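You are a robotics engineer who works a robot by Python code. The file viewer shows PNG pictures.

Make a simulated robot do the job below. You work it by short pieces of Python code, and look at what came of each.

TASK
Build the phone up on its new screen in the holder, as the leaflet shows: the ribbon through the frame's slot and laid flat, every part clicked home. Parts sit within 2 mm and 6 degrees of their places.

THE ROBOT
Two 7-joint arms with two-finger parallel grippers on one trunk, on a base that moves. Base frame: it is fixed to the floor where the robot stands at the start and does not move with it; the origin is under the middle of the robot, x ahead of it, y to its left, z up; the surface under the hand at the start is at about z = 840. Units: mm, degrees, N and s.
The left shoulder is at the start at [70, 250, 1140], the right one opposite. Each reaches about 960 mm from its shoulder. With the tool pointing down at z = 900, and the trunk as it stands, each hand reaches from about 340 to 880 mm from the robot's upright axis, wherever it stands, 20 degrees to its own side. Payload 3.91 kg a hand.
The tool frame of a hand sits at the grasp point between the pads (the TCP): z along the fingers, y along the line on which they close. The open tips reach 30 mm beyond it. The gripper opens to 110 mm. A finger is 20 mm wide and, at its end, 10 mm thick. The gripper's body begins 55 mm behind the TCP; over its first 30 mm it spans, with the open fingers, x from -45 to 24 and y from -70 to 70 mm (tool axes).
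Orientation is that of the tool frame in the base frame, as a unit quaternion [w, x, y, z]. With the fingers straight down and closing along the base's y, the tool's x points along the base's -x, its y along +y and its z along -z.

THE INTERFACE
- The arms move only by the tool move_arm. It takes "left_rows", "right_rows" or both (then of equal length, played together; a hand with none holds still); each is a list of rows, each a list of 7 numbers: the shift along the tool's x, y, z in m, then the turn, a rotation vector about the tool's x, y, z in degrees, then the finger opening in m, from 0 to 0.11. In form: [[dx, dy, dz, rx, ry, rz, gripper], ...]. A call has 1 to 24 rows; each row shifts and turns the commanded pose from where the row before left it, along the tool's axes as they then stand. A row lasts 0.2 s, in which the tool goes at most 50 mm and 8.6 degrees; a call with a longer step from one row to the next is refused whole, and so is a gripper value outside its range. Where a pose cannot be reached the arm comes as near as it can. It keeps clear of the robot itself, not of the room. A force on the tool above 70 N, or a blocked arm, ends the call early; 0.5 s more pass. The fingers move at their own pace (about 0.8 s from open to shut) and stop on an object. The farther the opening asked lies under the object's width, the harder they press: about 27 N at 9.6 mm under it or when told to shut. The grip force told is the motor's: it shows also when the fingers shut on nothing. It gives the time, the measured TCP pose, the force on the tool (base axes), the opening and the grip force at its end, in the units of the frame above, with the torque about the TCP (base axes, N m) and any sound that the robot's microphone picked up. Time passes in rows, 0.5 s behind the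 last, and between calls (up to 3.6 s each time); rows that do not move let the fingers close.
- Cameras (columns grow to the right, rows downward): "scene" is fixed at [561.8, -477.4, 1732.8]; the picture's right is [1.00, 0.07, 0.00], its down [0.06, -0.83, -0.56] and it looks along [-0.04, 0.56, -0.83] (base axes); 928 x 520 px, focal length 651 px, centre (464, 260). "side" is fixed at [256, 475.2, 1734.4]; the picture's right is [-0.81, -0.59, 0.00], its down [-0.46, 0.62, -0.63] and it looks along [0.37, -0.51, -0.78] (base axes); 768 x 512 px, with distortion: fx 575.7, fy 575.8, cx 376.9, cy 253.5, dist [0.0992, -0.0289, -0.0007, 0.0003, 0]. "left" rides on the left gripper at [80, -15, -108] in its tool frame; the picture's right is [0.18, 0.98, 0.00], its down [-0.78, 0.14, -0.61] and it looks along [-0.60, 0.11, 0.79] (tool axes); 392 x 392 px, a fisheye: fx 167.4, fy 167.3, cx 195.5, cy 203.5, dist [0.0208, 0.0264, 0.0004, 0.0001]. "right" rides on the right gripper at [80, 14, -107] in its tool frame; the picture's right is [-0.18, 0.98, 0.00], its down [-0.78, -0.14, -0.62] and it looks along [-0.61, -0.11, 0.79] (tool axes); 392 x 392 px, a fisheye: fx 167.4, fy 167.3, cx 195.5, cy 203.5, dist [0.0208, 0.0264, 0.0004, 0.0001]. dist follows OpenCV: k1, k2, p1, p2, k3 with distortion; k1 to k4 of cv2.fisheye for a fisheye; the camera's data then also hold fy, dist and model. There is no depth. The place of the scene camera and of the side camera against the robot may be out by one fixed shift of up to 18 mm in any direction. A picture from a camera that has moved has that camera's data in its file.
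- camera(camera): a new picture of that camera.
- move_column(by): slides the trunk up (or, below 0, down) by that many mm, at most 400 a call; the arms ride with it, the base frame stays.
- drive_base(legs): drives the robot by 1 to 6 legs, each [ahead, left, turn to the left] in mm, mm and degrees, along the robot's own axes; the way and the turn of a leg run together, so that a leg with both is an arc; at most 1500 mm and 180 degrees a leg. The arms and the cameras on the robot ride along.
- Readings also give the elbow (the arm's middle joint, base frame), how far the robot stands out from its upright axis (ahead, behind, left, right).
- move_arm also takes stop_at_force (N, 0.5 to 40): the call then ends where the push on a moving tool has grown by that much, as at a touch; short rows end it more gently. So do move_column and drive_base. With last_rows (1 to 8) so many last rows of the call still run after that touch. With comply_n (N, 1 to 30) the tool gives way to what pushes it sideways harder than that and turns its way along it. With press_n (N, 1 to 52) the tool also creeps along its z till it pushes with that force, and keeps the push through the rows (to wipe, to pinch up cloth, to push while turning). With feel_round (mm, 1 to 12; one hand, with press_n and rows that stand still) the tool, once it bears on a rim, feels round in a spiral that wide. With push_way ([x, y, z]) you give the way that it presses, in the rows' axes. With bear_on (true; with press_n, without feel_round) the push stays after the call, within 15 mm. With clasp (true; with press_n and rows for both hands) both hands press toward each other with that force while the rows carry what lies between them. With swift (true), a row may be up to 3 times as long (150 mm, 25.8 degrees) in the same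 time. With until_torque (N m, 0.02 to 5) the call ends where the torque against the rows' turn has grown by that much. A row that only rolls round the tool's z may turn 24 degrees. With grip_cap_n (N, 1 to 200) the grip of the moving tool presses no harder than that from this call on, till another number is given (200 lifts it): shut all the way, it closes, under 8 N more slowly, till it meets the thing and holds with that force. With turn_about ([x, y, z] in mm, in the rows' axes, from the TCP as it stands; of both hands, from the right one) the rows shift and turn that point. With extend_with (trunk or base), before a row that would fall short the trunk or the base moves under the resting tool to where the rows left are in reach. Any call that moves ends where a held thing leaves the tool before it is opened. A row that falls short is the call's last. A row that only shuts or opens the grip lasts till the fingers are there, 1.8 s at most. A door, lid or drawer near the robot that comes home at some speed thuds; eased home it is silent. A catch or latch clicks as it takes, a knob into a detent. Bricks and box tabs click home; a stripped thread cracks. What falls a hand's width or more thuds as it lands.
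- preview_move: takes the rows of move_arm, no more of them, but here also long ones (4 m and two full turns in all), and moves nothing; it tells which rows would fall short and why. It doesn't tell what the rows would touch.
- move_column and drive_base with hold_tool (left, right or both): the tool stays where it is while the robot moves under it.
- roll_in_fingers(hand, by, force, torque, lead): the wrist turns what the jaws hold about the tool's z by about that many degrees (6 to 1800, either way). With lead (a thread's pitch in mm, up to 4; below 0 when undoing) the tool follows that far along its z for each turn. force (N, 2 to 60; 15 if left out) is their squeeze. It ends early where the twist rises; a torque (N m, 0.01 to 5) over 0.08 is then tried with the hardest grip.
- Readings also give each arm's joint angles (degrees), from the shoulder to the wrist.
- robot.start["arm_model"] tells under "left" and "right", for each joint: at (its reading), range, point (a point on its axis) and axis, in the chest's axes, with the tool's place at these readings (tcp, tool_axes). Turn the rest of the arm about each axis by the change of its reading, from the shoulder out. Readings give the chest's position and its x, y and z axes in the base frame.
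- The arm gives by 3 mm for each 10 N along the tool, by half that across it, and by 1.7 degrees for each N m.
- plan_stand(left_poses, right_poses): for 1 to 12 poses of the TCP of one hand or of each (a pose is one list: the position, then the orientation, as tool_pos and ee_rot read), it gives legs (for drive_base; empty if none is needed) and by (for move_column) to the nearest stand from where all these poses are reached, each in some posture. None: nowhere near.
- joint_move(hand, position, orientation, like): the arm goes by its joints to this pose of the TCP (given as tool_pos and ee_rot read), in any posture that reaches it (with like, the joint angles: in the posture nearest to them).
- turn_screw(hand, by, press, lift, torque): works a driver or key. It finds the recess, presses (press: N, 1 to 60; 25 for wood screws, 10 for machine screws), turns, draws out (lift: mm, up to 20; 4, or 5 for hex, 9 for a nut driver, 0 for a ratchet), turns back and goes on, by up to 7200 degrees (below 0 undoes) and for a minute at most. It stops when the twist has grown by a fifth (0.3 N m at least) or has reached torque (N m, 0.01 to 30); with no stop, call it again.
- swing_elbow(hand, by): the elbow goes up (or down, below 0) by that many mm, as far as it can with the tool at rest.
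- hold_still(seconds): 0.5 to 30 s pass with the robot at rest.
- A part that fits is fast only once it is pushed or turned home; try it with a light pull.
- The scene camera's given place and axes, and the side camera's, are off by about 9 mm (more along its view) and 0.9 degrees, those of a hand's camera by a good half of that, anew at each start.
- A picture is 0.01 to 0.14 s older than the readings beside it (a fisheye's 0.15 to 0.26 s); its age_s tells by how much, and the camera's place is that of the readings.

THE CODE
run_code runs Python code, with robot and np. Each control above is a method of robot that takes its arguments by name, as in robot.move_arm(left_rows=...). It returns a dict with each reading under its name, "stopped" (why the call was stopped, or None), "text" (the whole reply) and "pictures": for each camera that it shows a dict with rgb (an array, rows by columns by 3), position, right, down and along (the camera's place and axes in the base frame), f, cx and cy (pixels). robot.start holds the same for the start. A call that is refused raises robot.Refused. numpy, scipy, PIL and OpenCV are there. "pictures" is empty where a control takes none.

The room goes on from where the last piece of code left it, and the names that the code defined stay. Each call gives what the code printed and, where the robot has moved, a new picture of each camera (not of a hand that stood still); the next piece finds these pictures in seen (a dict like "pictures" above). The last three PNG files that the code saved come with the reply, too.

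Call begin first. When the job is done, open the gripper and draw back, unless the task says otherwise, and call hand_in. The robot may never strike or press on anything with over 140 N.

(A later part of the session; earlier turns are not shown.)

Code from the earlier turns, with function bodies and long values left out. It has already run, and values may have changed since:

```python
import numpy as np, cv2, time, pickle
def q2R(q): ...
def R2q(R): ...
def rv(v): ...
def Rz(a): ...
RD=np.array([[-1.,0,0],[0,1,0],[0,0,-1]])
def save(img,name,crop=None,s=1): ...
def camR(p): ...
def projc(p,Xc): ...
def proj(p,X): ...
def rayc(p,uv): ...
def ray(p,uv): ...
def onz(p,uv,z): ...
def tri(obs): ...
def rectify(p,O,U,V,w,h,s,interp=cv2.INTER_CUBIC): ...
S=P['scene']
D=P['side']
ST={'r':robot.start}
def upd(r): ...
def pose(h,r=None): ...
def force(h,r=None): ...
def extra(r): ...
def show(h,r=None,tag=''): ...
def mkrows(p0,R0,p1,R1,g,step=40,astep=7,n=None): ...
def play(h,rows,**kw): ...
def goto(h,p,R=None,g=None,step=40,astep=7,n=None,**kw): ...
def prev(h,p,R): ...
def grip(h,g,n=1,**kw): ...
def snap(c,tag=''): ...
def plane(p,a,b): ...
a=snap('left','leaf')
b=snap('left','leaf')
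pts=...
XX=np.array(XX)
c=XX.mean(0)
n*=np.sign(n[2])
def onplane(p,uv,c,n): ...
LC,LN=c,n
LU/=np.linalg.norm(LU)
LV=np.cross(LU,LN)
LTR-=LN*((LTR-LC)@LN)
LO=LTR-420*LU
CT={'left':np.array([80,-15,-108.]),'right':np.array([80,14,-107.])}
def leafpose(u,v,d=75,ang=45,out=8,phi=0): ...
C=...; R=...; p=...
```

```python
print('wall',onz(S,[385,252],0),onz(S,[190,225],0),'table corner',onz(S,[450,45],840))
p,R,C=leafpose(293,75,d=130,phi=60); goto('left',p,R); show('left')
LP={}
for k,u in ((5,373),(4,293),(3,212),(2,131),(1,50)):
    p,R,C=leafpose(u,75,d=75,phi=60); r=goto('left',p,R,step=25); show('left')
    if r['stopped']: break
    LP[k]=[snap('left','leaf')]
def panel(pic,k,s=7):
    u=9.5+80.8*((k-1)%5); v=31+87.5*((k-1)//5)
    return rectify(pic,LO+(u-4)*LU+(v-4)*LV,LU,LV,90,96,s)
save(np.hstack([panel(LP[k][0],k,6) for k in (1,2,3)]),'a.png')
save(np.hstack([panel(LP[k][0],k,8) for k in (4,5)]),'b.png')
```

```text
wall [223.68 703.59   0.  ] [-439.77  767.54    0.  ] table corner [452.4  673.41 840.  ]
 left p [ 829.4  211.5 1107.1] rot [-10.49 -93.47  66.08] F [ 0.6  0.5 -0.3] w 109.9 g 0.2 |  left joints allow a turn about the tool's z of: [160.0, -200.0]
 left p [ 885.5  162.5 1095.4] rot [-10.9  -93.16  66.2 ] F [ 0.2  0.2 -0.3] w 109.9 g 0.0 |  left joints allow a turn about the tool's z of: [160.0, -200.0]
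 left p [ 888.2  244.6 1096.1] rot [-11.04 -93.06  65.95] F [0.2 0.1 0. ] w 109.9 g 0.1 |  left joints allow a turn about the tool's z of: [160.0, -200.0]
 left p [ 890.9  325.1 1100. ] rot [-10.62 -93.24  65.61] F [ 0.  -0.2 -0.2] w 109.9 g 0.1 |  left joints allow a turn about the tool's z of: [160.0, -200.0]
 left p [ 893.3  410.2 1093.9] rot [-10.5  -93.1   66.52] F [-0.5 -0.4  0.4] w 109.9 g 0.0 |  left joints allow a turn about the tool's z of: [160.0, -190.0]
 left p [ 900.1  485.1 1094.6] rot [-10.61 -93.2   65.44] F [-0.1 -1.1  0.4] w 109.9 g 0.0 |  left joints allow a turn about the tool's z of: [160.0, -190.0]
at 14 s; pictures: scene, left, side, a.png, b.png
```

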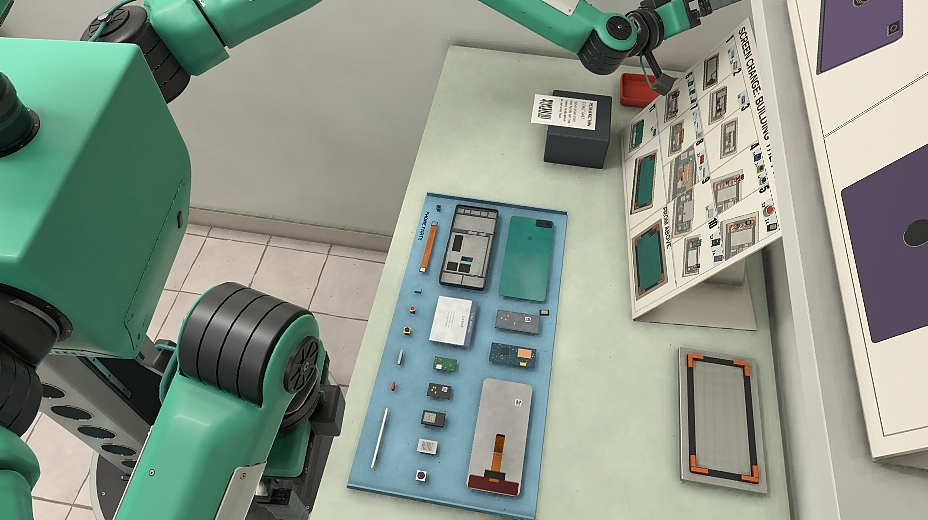

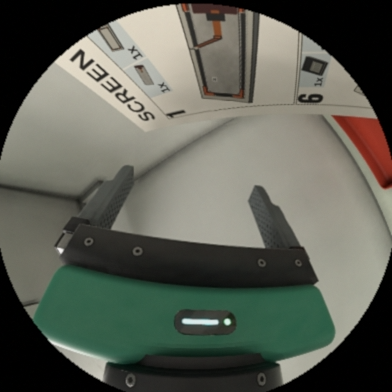

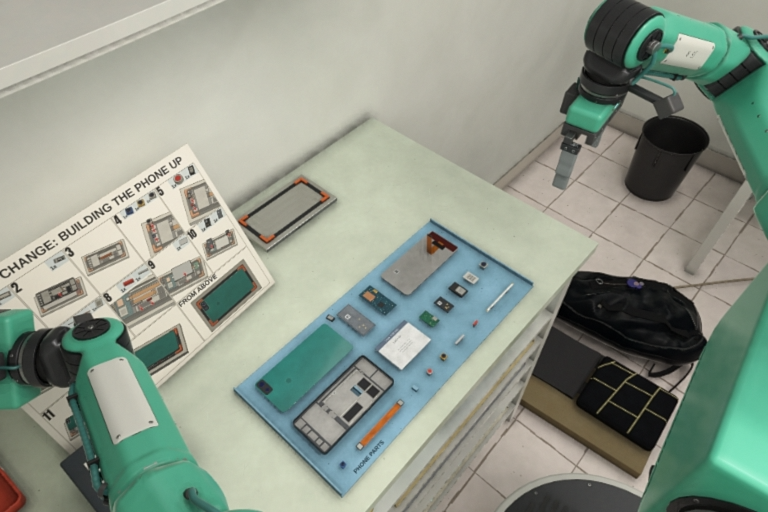

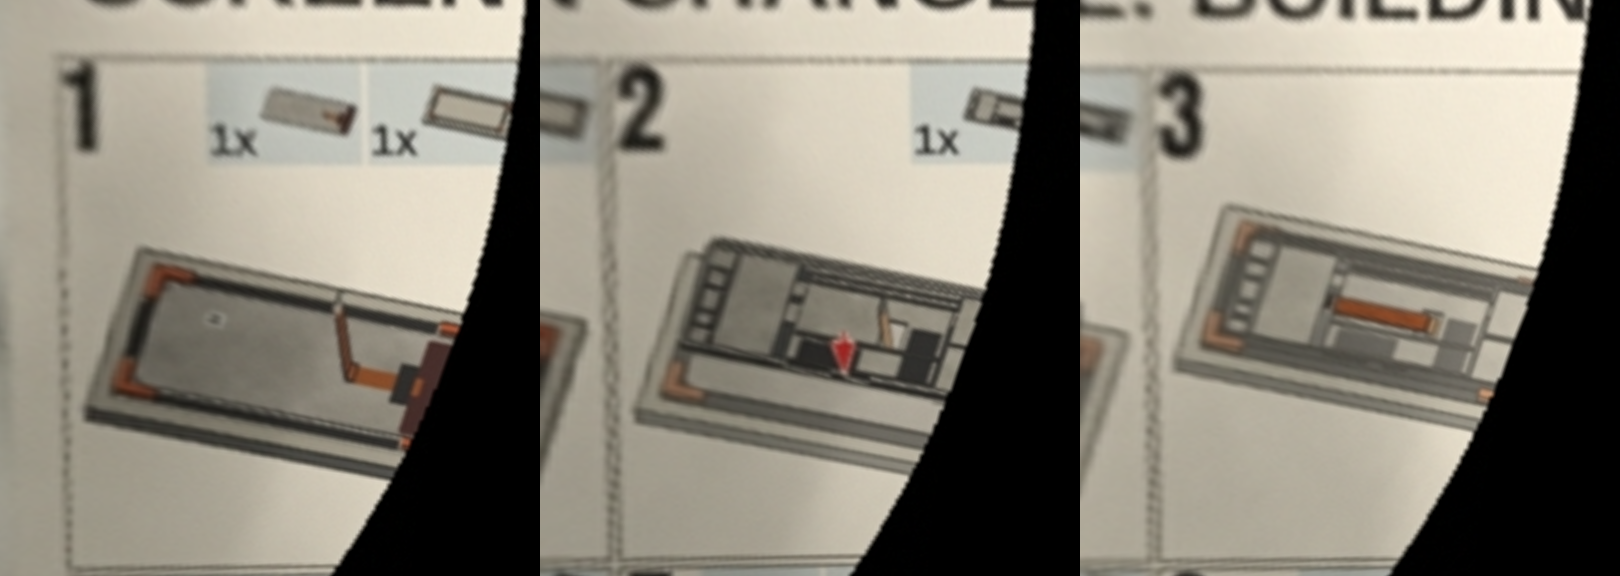

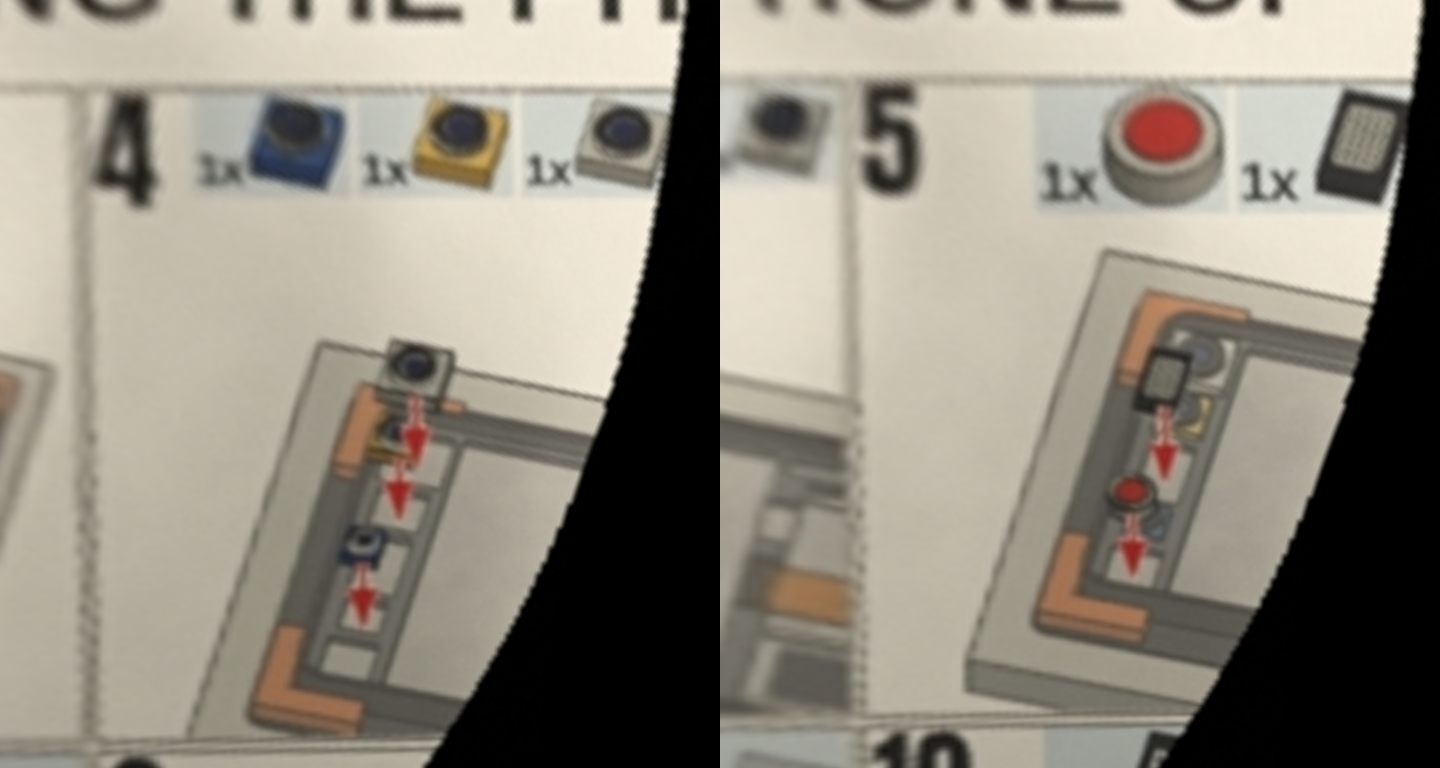

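```python
LL=[LP[k][0] for k in LP]
for v,us in ((88,np.arange(70,420,40.4)),(178,np.arange(70,420,40.4)[::-1]),(150,np.arange(70,420,40.4))):
    for u in us:
        p,R,C=leafpose(u,v,d=72,phi=60); r=goto('left',p,R,step=25)
        if r['stopped'] or np.linalg.norm(force('left'))>4: show('left'); raise SystemExit
        LL.append(snap('left','leaf'))
p,R,C=leafpose(300,120,d=160,phi=60); goto('left',p,R); show('left')
def lum(im): return cv2.cvtColor(im,cv2.COLOR_RGB2GRAY).astype(np.float32)
def mosaic(pics,O,U,V,w,h,s,pw=8):
    a,b=np.meshgrid((np.arange(int(w*s))+.5)/s,(np.arange(int(h*s))+.5)/s)
    X=O+a[...,None]*U+b[...,None]*V; N=np.cross(U,V); items=[]
    for p in pics:
        uv=proj(p,X).astype(np.float32); d=X-p['position']; r=np.linalg.norm(d,axis=-1)
        ok=(np.hypot(uv[...,0]-195.5,uv[...,1]-203.5)<192)&(uv[...,1]<150)
        q=np.sqrt(np.abs(d@N)/r)/r*80*ok
        if ok.mean()>.25: items.append(((q**4).mean(),cv2.remap(p['rgb'],uv[...,0],uv[...,1],cv2.INTER_CUBIC),q,ok))
    items.sort(key=lambda t:-t[0]); acc=None
    dis=cv2.DISOpticalFlow_create(2)
    for sc,im,q,ok in items[:6]:
        im=im.astype(np.float32); W=(q**pw*np.clip(cv2.distanceTransform(ok.astype(np.uint8),cv2.DIST_L2,3)/40,0,1)).astype(np.float32)
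        if acc is not None:
            ref=lum((acc/(ws[...,None]+1e-9)).astype(np.float32)); m=((ws>1e-3)&ok).astype(np.uint8)
            g=lum(im); m=cv2.erode(m,np.ones((25,25),np.uint8))
            hp=lambda x:(cv2.GaussianBlur(x,(0,0),2)-cv2.GaussianBlur(x,(0,0),12))*m
            sh,_=cv2.phaseCorrelate(hp(ref),hp(g)); H=np.eye(3,dtype=np.float32); H[0,2],H[1,2]=sh
            try: cc,H=cv2.findTransformECC(hp(ref),hp(g),H,cv2.MOTION_HOMOGRAPHY,(3,60,1e-5),m,3)
            except Exception: continue
            if cc<.7: continue
            fl=cv2.INTER_LINEAR|cv2.WARP_INVERSE_MAP; im=cv2.warpPerspective(im,H,im.shape[1::-1],flags=fl); W=cv2.warpPerspective(W,H,im.shape[1::-1],flags=fl)
            acc+=im*W[...,None]; ws+=W
        else: acc=im*W[...,None]; ws=W.copy()
    out=acc/(ws[...,None]+1e-9); out=out+1.2*(out-cv2.GaussianBlur(out,(0,0),s*.5))
    return np.clip(out*1.15,0,255).astype(np.uint8)
def pan(k,s=9):
    u=9.5+80.8*((k-1)%5); v=31+87.5*((k-1)//5)
    return mosaic(LL,LO+(u-0)*LU+(v-2)*LV,LU,LV,90,94,s)
save(np.hstack([pan(6),pan(7)]),'a.png');save(np.hstack([pan(8),pan(9)]),'b.png');save(np.hstack([pan(10),pan(3)]),'c.png')
```

```text
left p [ 771.2  186.9 1072.6] rot [-10.75 -92.95  65.73] F [-0.4 -0.5 -0.2] w 109.9 g 0.2 |  left joints allow a turn about the tool's z of: [170.0, -190.0]
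at 40 s; pictures: scene, left, side, a.png, b.png, c.png
```

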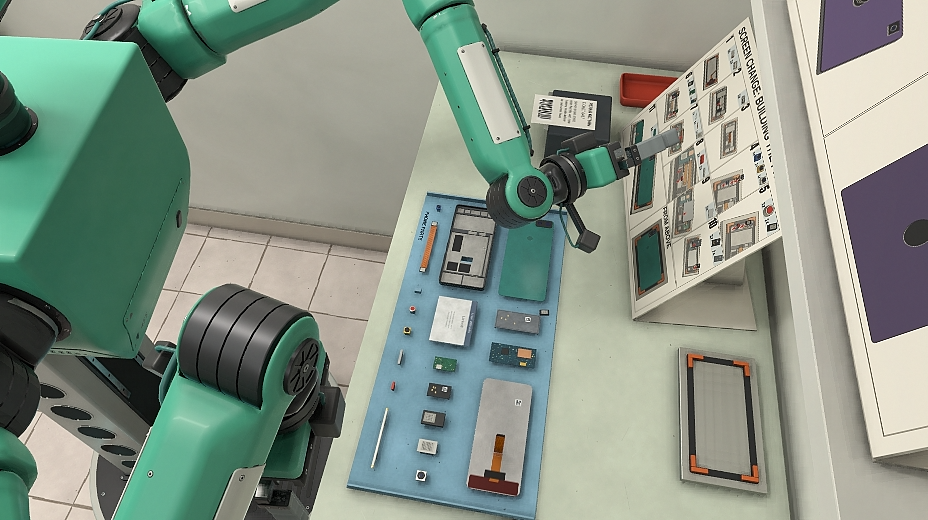

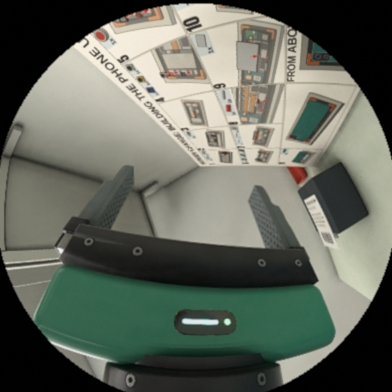

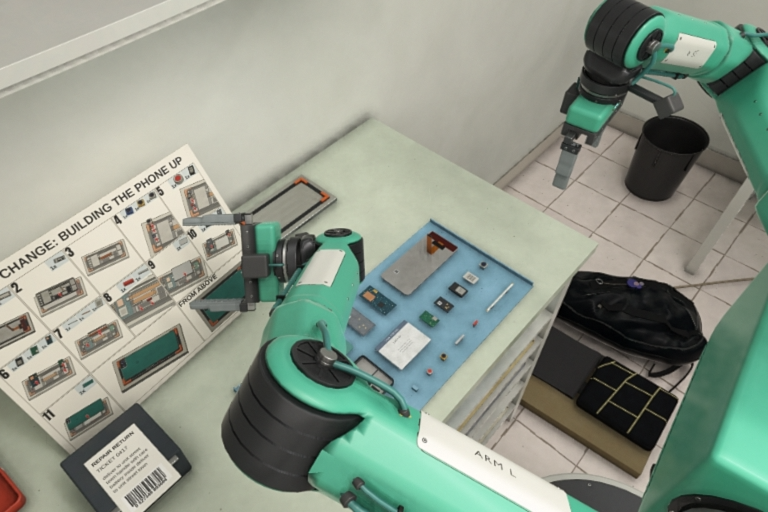

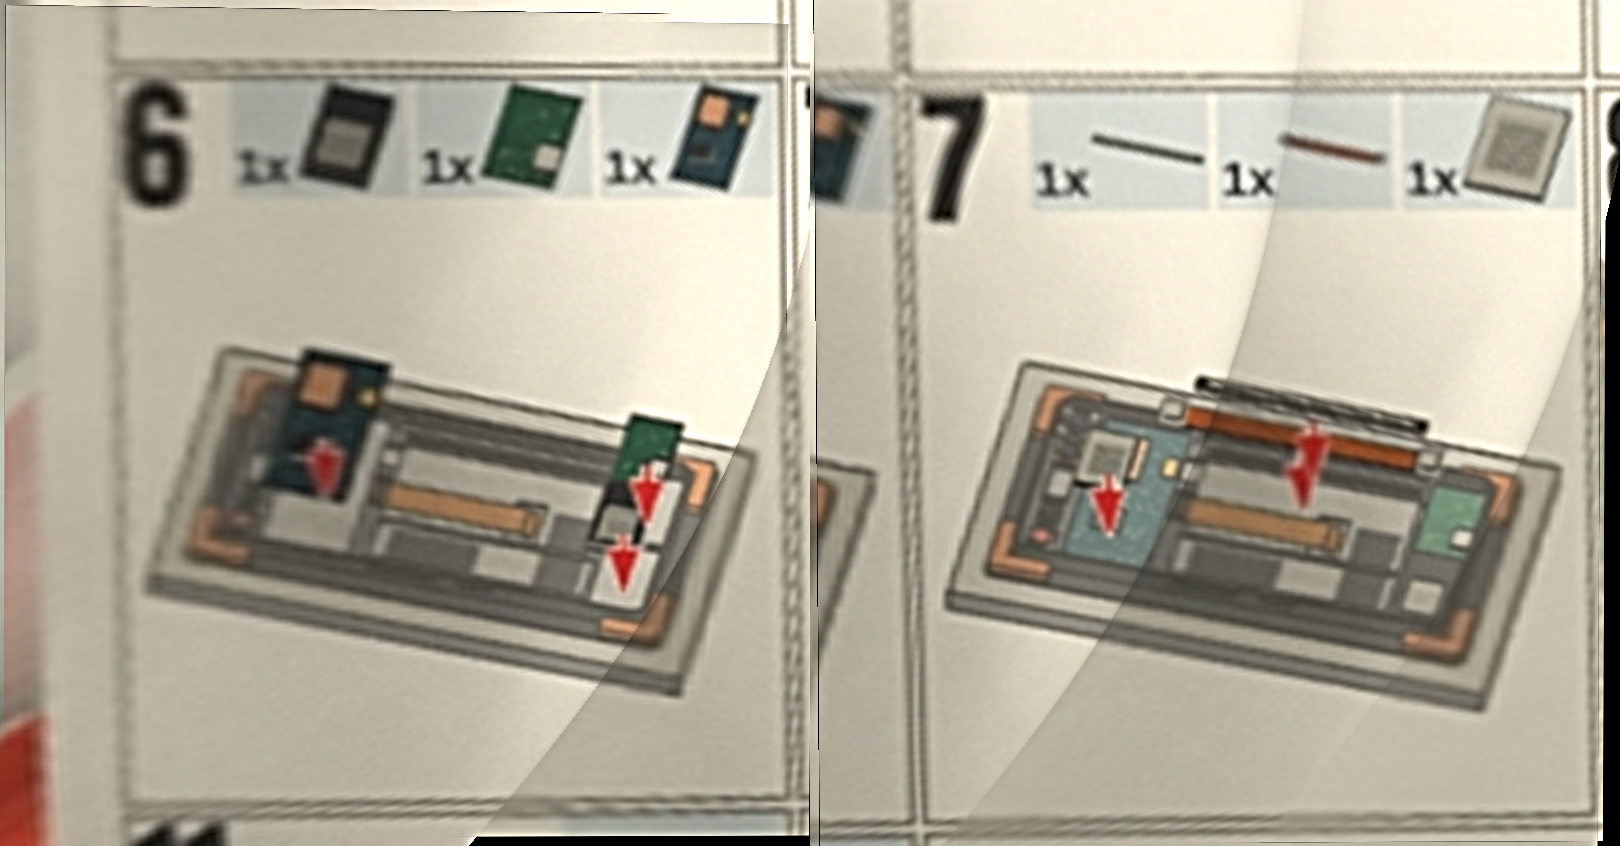

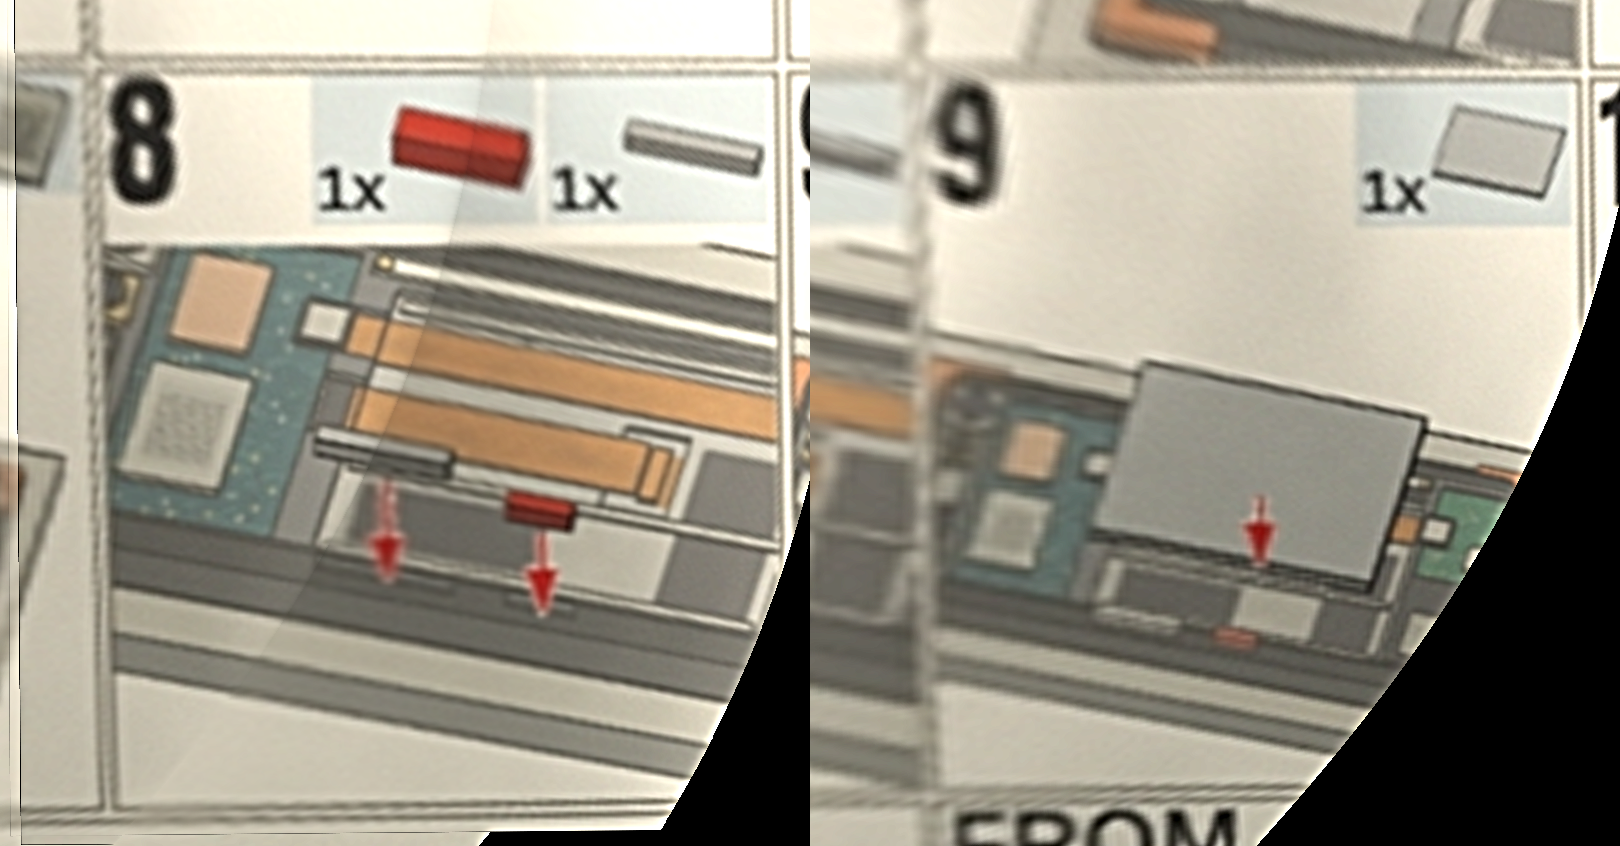

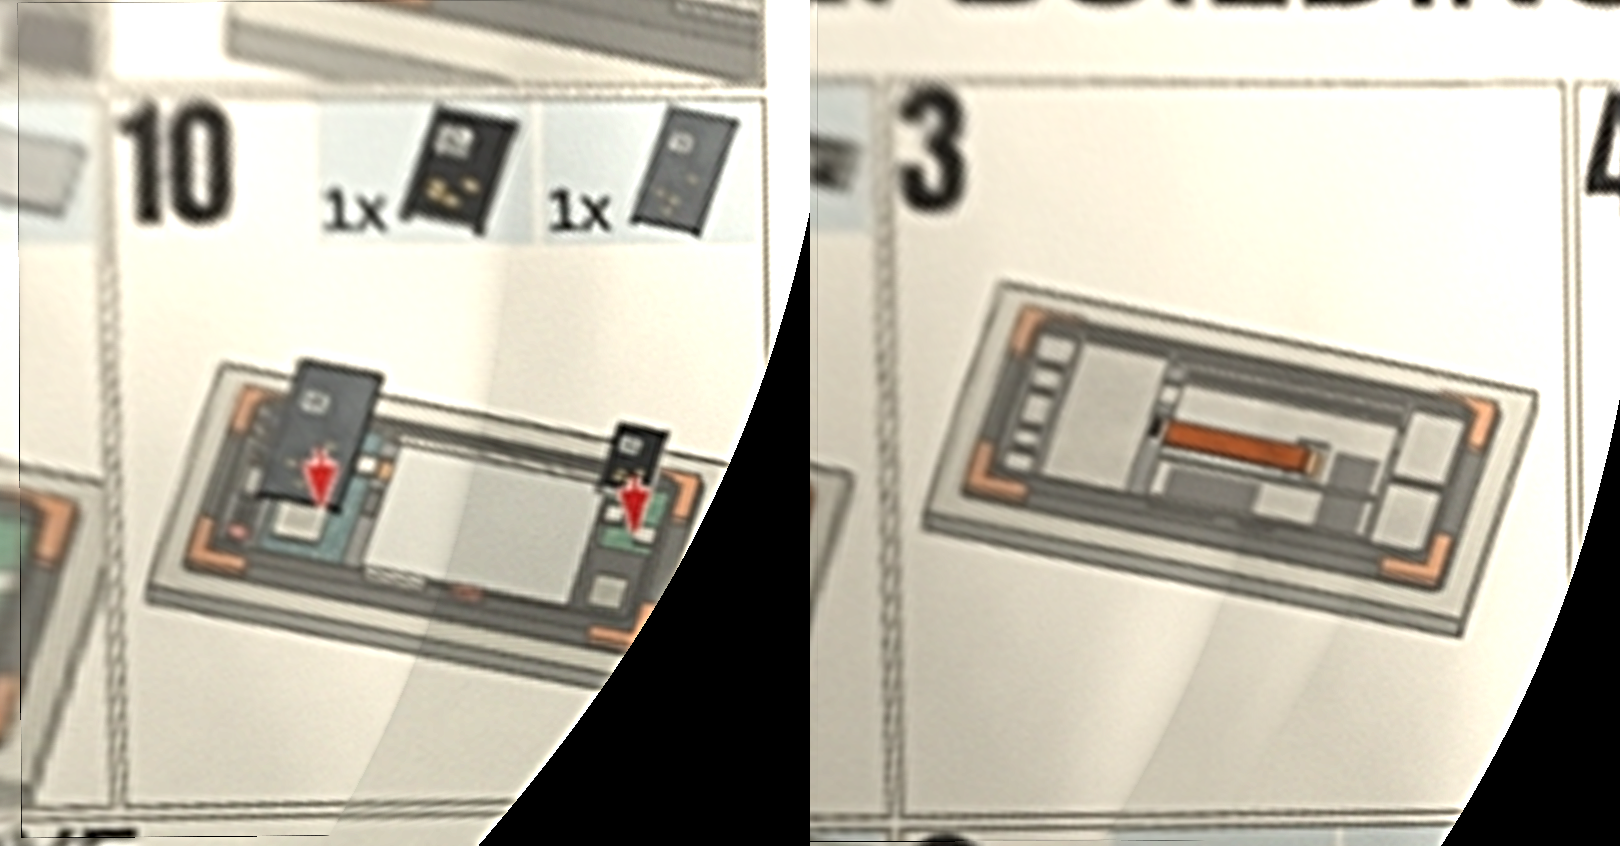

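```python
for k in range(1,11): save(pan(k),f'panel{k}.png')
save(np.hstack([pan(1),pan(2)]),'a.png')
goto('left',[680,170,1080],rv([0,-30,0])@RD); show('left')
goto('left',[580,150,1020],RD); show('left'); print(ST['r']['left_joint angles'],ST['r']['left_elbow'])
r=robot.hold_still(seconds=1); upd(r); print(r['text'])
save(np.hstack([pan(1),pan(2)]),'a.png');save(np.hstack([pan(4,6),pan(5,6)]),'b.png'); save(snap('left')['rgb'],'c.png',s=2)
```

```text
left p [ 680.8  170.  1080.1] rot [ -0.12 -30.27  -0.12] F [ 0.7  0.1 -1. ] w 109.9 g 0.0 |  left joints allow a turn about the tool's z of: [50.0, -290.0]
 left p [ 580.2  149.8 1021.1] rot [-0.11 -0.11  0.11] F [ 0.2 -0.1  0.3] w 109.9 g 0.1 |  left joints allow a turn about the tool's z of: [50.0, -300.0]
[121.6, 31.7, -121.2, 101.3, -65.7, 72.9, -121.3] [374.4, 445.3, 1313.8]
time_s: 45.6
left_tool_pos: [580.6, 150.0, 1021.2]
left_ee_rot: [0.001, -0.001, 1.0, -0.002]
left_ft_force: [-0.4, 1.0, -0.1]
left_mean force: [0.15, 0.11, -0.33]
left_wrist_torque: [0.01, 0.03, 0.01]
left_gripper_width: 109.9
left_grasp_force: 0.1
left_joint angles: [121.5, 31.7, -121.2, 101.2, -65.7, 72.9, -121.4]
left_elbow: [374.4, 445.3, 1313.8]
right_tool_pos: [417.5, -276.4, 1141.4]
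right_ee_rot: [-0.001, 0.0, 1.0, 0.001]
right_ft_force: [0.0, 0.4, 0.3]
right_mean force: [0.21, -0.08, -0.02]
right_wrist_torque: [0.02, -0.03, -0.01]
right_gripper_width: 110.1
right_grasp_force: 0.0
right_joint angles: [95.1, 59.1, -61.2, 124.4, -67.5, 115.1, -108.9]
right_elbow: [286.9, -586.2, 1171.9]
trunk travel left (down, up): [-575.0, 365.0]
robot x, y, heading: [1.8, -1.9, 0.0]
stands out: [633.0, 290.0, 528.0, 665.0]
chest position: [4.4, 0.2, 1138.9]
chest axes: [[1.0, 0.0, -0.0037], [0.0, 1.0, 0.0006], [0.0037, -0.0006, 1.0]]
at 46 s; pictures: scene, left, side, a.png, b.png, c.png
```

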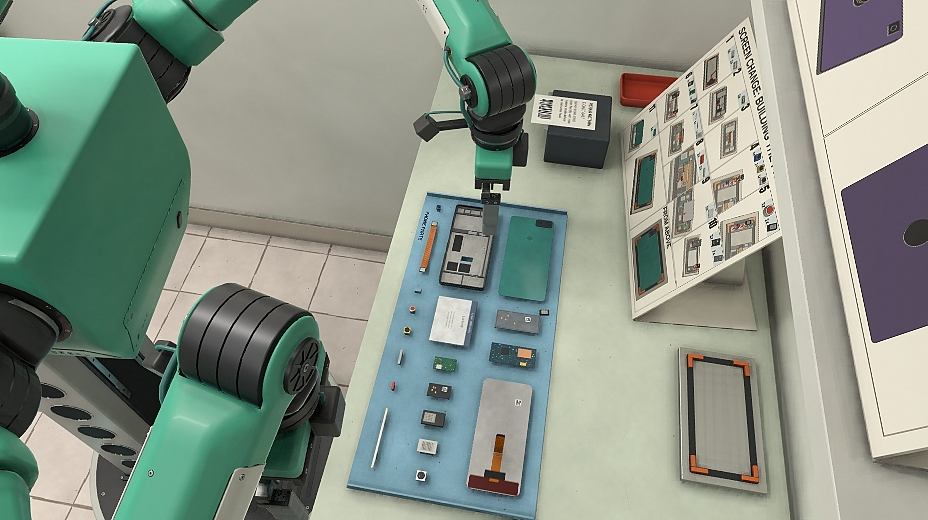

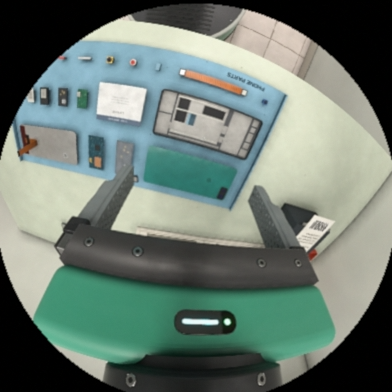

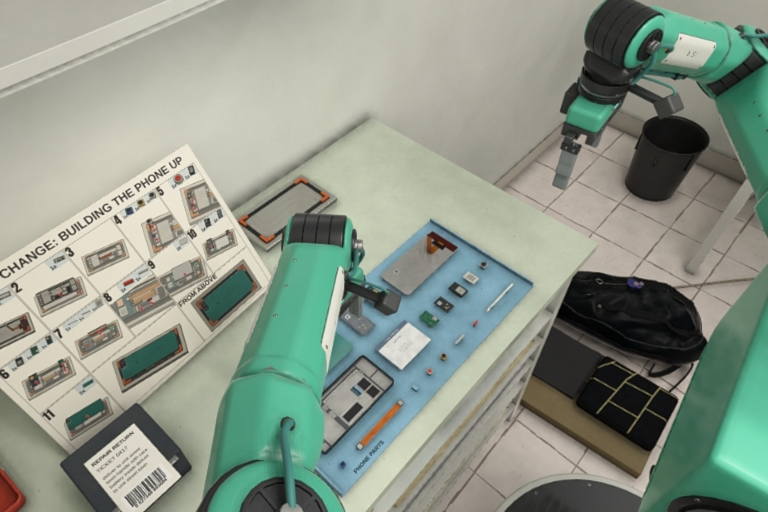

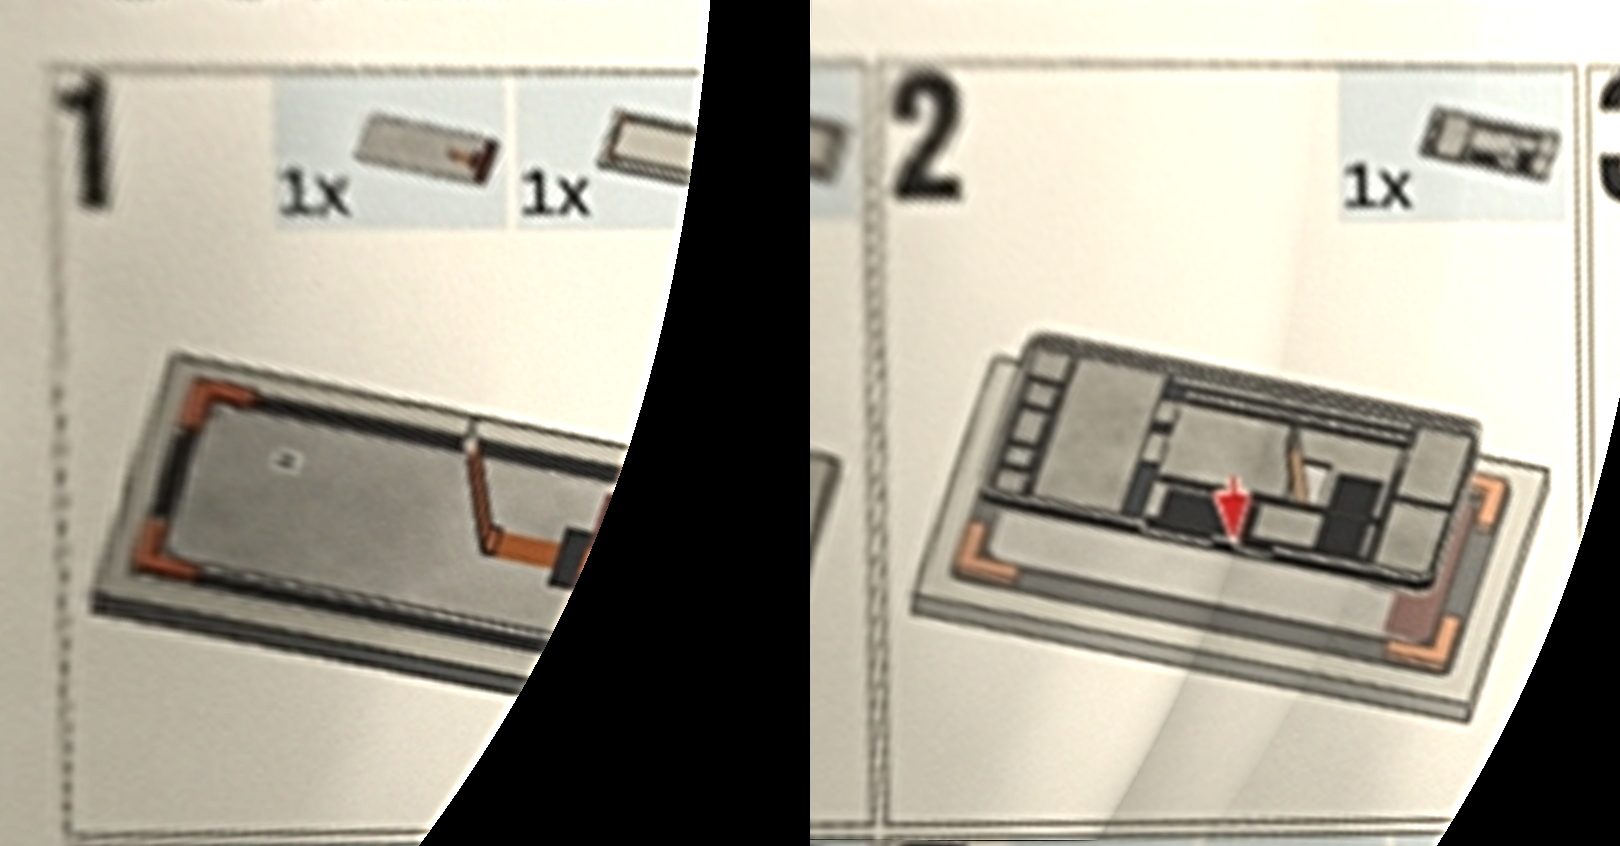

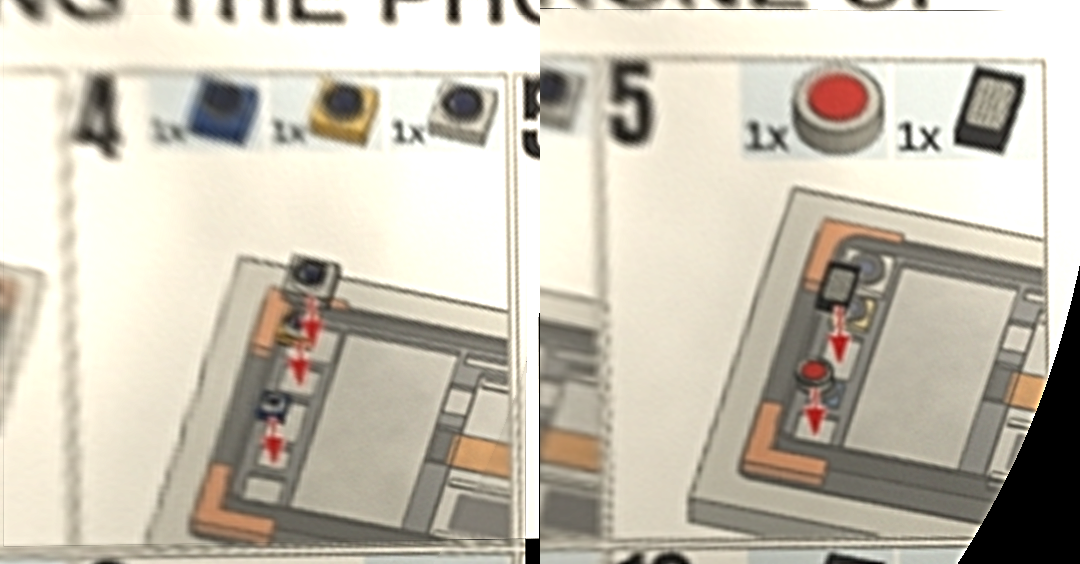

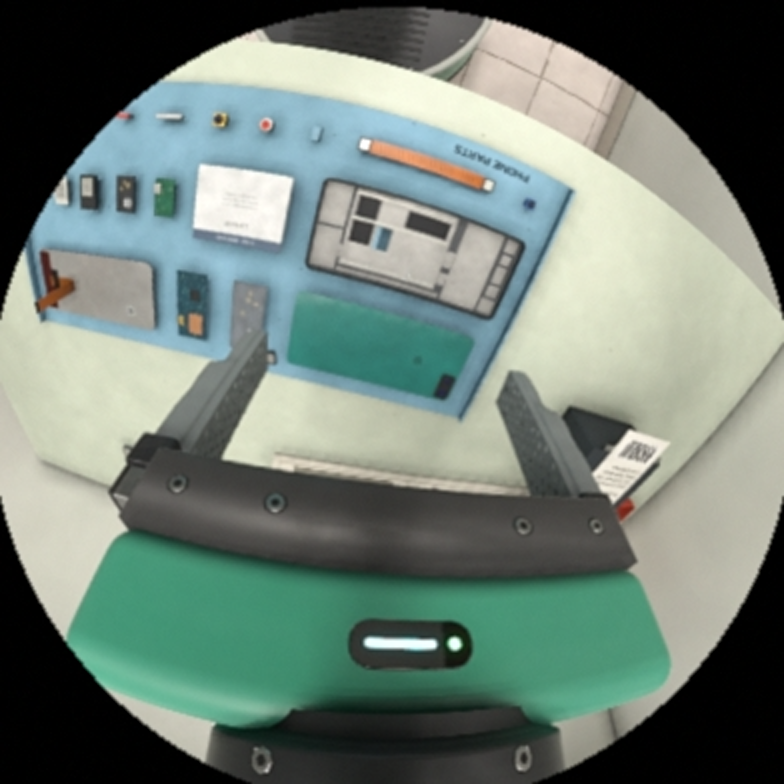

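```python
print(prev('right',[300,-480,960],Rz(30)@RD))
goto('right',[330,-450,1050],Rz(20)@RD); a=snap('right'); show('right')
goto('right',[280,-520,940],Rz(35)@RD); b=snap('right'); show('right')
save(np.hstack([a['rgb'],b['rgb']]),'a.png',s=2)
```

```text
right hand would fall short: row 11, 12 (row 11: joint 7 at its end (1 is at the shoulder); short by 11.0 mm and 1.0 degrees; another posture of the arm reaches the last pose; with extend_with the robot looks for a place from which the rows are in reach)
 right p [ 332.1 -448.5 1050.5] rot [ 0.   -0.12 19.81] F [0.8 0.4 0.3] w 110.1 g 0.1 |  right joints allow a turn about the tool's z of: [330.0, -10.0]
 right p [ 317.3 -469.2 1017.6] rot [ 0.   -0.23 24.35] F [-0.2 -0.7 -1. ] w 110.1 g 0.1 |  right hand out of reach, approached as far as the arm can: row 2 (row 2: joint 7 at its end (1 is at the shoulder); short by 29.0 mm and 3.0 degrees) right joints allow a turn about the tool's z of: [340.0, 0.0]
at 50 s; pictures: scene, right, side, a.png
```

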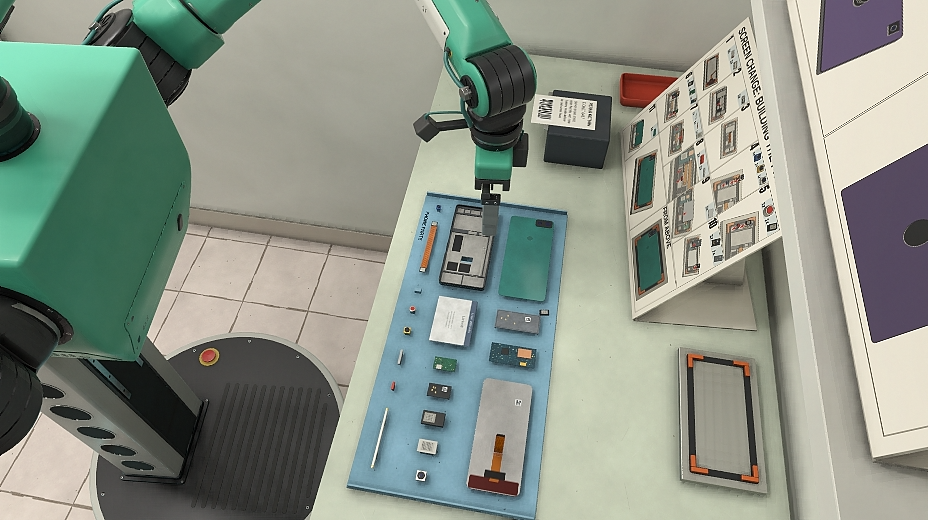

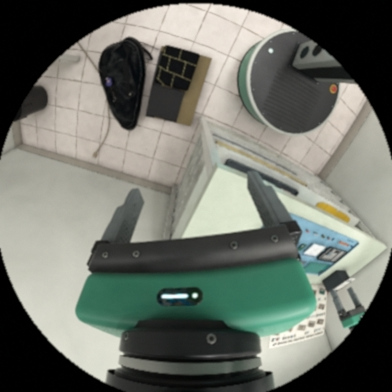

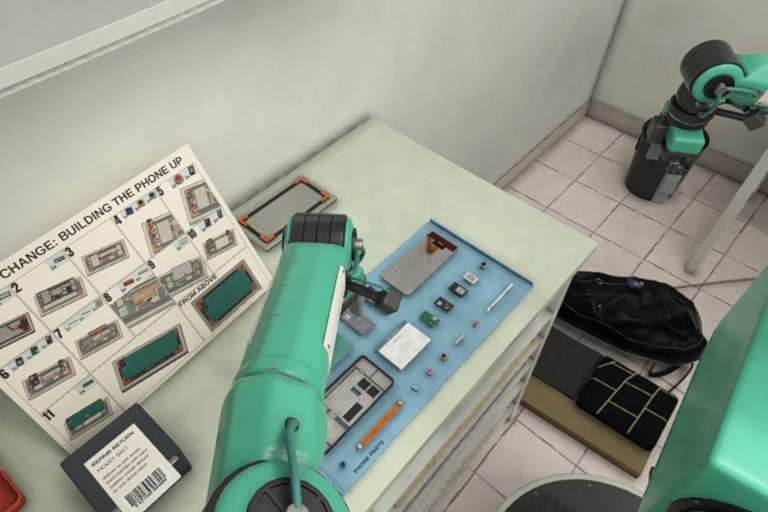

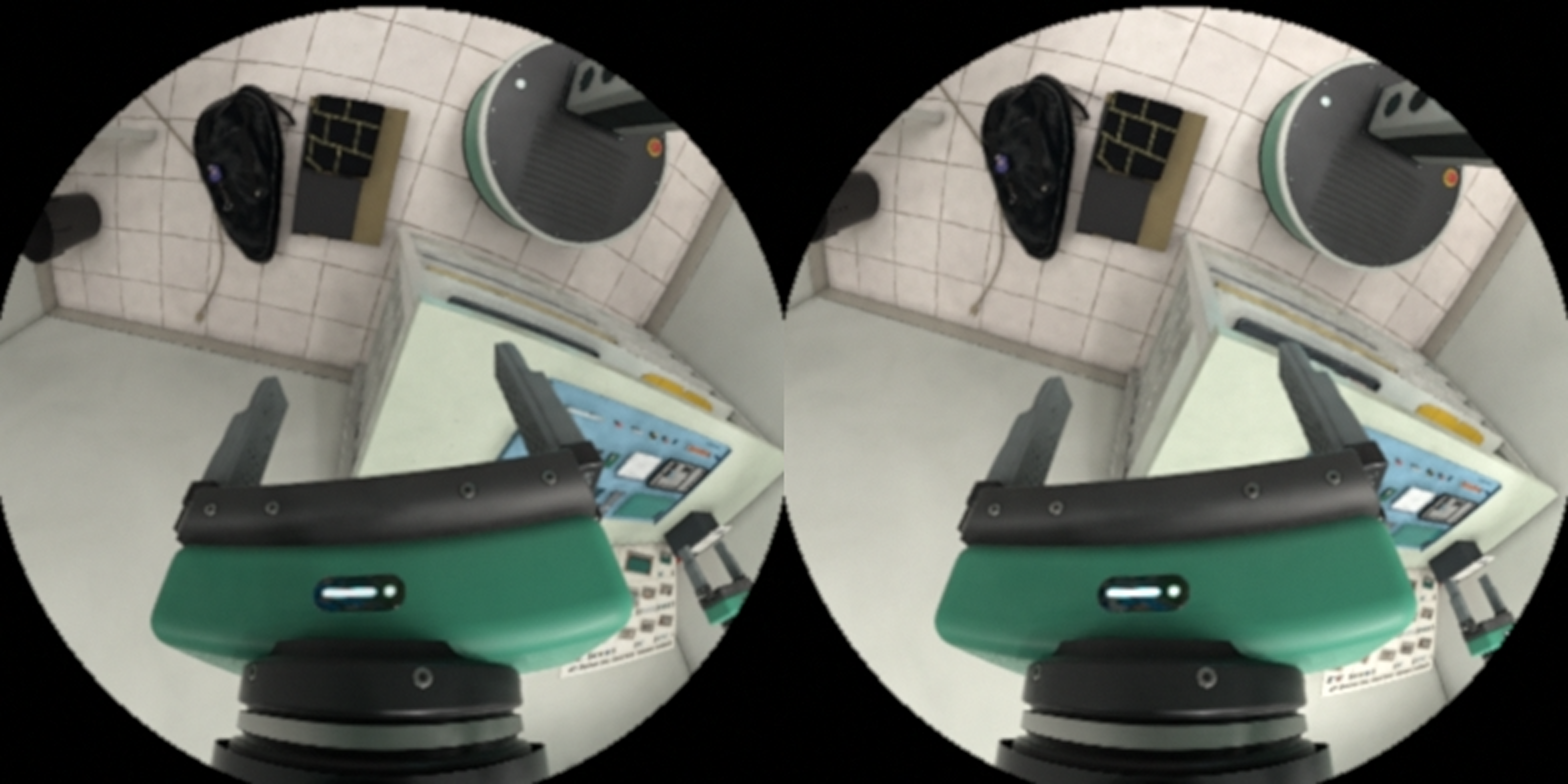

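```python
print('top corner',onz(a,[210.5,149],840),onz(b,[(1221-784)/2,331/2],840),'left',onz(b,[(1556-784)/2,493/2],840))
print('floor corner',onz(a,[201,116],0),onz(b,[(1186-784)/2,118],0))
print('books',onz(a,[190,122],0),onz(a,[204,55],0))
S=seen['scene'];D=seen['side']
print('scene front',onz(S,[311,515],840),onz(S,[390,255],840),onz(S,[448,47],840))
print('scene back',onz(S,[790,515],840),onz(S,[762,255],840))
print('side',onz(D,[597,244],840),onz(D,[372,118],840),onz(D,[236,210],840),onz(D,[380,505],840))
AM=robot.start['arm_model']
def fk(h,q):
    m=AM[h]; R=np.eye(3); t=np.zeros(3); pts=[]
    for i in range(7):
        P0=np.array(m['point'][i]); pts.append(R@P0+t)
        Ri=rv(np.array(m['axis'][i])/np.linalg.norm(m['axis'][i])*(q[i]-m['at'][i])); t=t+R@(P0-Ri@P0); R=R@Ri
    return R@np.array(m['tcp'])+t,R@np.array(m['tool_axes']).T,pts
r=ST['r']
for h in('left','right'):
    p,R,_=fk(h,r[h+'_joint angles']); CA=np.array(r['chest axes']).T; print(CA@p+r['chest position'],r[h+'_tool_pos'],r[h+'_joint angles'])
poses=[list(p)+R2q(Rz(y)@RD) for p,y in (([945,-55,885],-4),([935,-200,885],-4),([420,-190,875],-6),([470,225,875],-6),([900,-120,880],-94),([530,150,880],-96))]
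print(robot.plan_stand(right_poses=poses))
```

```text
top corner [ 353.9  -414.16  840.  ] [ 354.89 -415.56  840.  ] left [489.24 648.15 840.  ]
floor corner [ 408.28 -397.08    0.  ] [ 399.67 -411.36    0.  ]
books [ 461.43 -462.56    0.  ] [  10.38 -448.76    0.  ]
scene front [ 348.21 -291.48  840.  ] [396.72 125.63 840.  ] [448.69 666.54 840.  ]
scene back [ 973.65 -248.28  840.  ] [1014.16  168.27  840.  ]
side [ 346.79 -390.17  840.  ] [ 950.73 -447.39  840.  ] [997.35 -27.91 840.  ] [402.72 268.5  840.  ]
[ 574.94  149.76 1023.56] [578.7, 148.2, 1022.5] [122.0, 31.5, -121.3, 100.8, -64.9, 73.2, -121.8]
[ 312.04 -469.48 1020.16] [317.3, -469.2, 1017.6] [94.0, 103.6, -78.5, 134.5, -79.9, 101.2, -172.5]
{'stopped': None, 'text': 'legs: [[75.0, 0.0, 0.0], [0.0, 0.0, 60.0]]\nby: -300.0', 'legs': [[75.0, 0.0, 0.0], [0.0, 0.0, 60.0]], 'by': -300.0, 'pictures': {}}
at 50 s; pictures: scene, side
```

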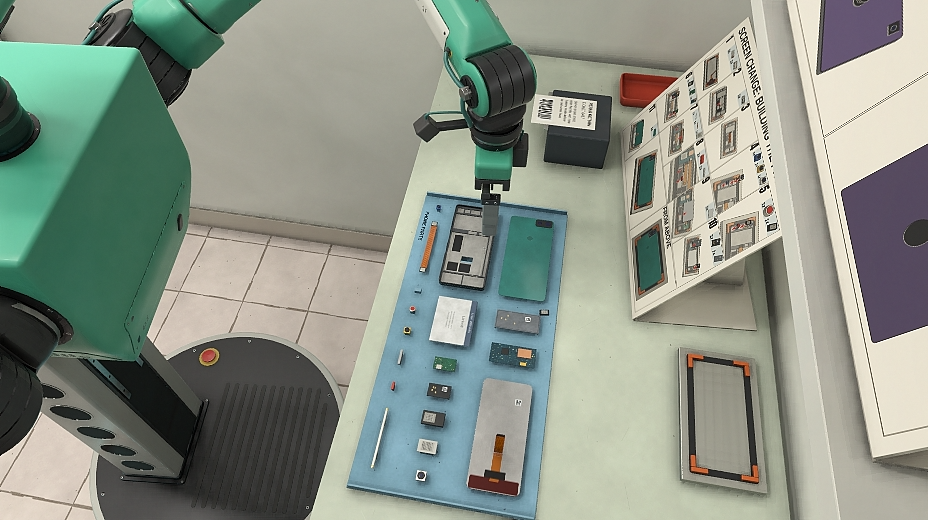

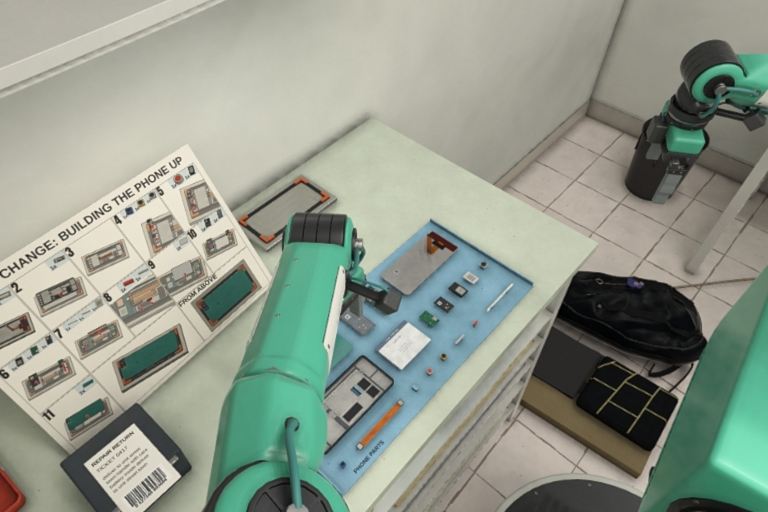

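```python
goto('right',[450,-380,1080],Rz(-25)@RD); show('right')
goto('left',[520,200,1100],RD); show('left')
r=upd(robot.drive_base(legs=[[62,-55,0],[0,0,25]])); print(r['text'])
for p,y in (([945,-55,885],-4),([935,-200,885],-4),([420,-190,875],-6),([435,-50,875],-6),([470,225,875],-6),([900,-120,880],-94),([530,150,880],-96),([560,-170,880],-96)):
    print(p,y,prev('right',p,Rz(y)@RD))
```

```text
right p [ 447.2 -381.5 1079.9] rot [  0.     0.12 -25.18] F [ 1.  -0.4  1.2] w 110.1 g 0.0 |  right joints allow a turn about the tool's z of: [280.0, -60.0]
 left p [ 520.   196.9 1100.5] rot [-0.23  0.    0.11] F [0.  0.7 0.4] w 109.9 g 0.0 |  left joints allow a turn about the tool's z of: [50.0, -310.0]
time_s: 55.4
left_tool_pos: [448.7, 344.8, 1100.5]
left_ee_rot: [0.001, -0.218, 0.976, -0.003]
left_ft_force: [0.1, 0.3, 0.5]
left_wrist_torque: [0.01, -0.05, 0.0]
left_gripper_width: 109.9
left_grasp_force: 0.0
left_joint angles: [132.6, 41.4, -119.6, 109.8, -60.5, 81.2, -122.0]
left_elbow: [129.1, 527.4, 1337.6]
right_tool_pos: [627.4, -210.5, 1081.0]
right_ee_rot: [-0.001, 0.002, 1.0, -0.002]
right_ft_force: [0.1, 0.4, -0.5]
right_wrist_torque: [0.01, -0.01, 0.02]
right_gripper_width: 110.1
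right_grasp_force: 0.0
right_joint angles: [95.7, 74.1, -73.3, 120.4, -77.1, 108.3, -106.4]
right_elbow: [505.5, -542.5, 1153.1]
trunk travel left (down, up): [-569.0, 371.0]
robot x, y, heading: [56.8, -51.6, 25.3]
stands out: [574.0, 290.0, 584.0, 706.0]
chest position: [65.4, -54.1, 1133.4]
chest axes: [[0.9059, 0.4235, -0.0032], [-0.4235, 0.9059, 0.0], [0.0028, 0.0014, 1.0]]
[945, -55, 885] -4 every row is in reach
[935, -200, 885] -4 every row is in reach
[420, -190, 875] -6 right hand would fall short: row 8, 9, 10, 11, 12 (row 8: joint 4 at its end (1 is at the shoulder); short by 21.0 mm and 0.0 degrees; the last pose is in reach with the trunk moved by 150.0 mm; with extend_with the robot looks for a place from which the rows are in reach)
[435, -50, 875] -6 every row is in reach
[470, 225, 875] -6 every row is in reach
[900, -120, 880] -94 every row is in reach
[530, 150, 880] -96 every row is in reach
[560, -170, 880] -96 every row is in reach
at 55 s; pictures: scene, right, left, side
```

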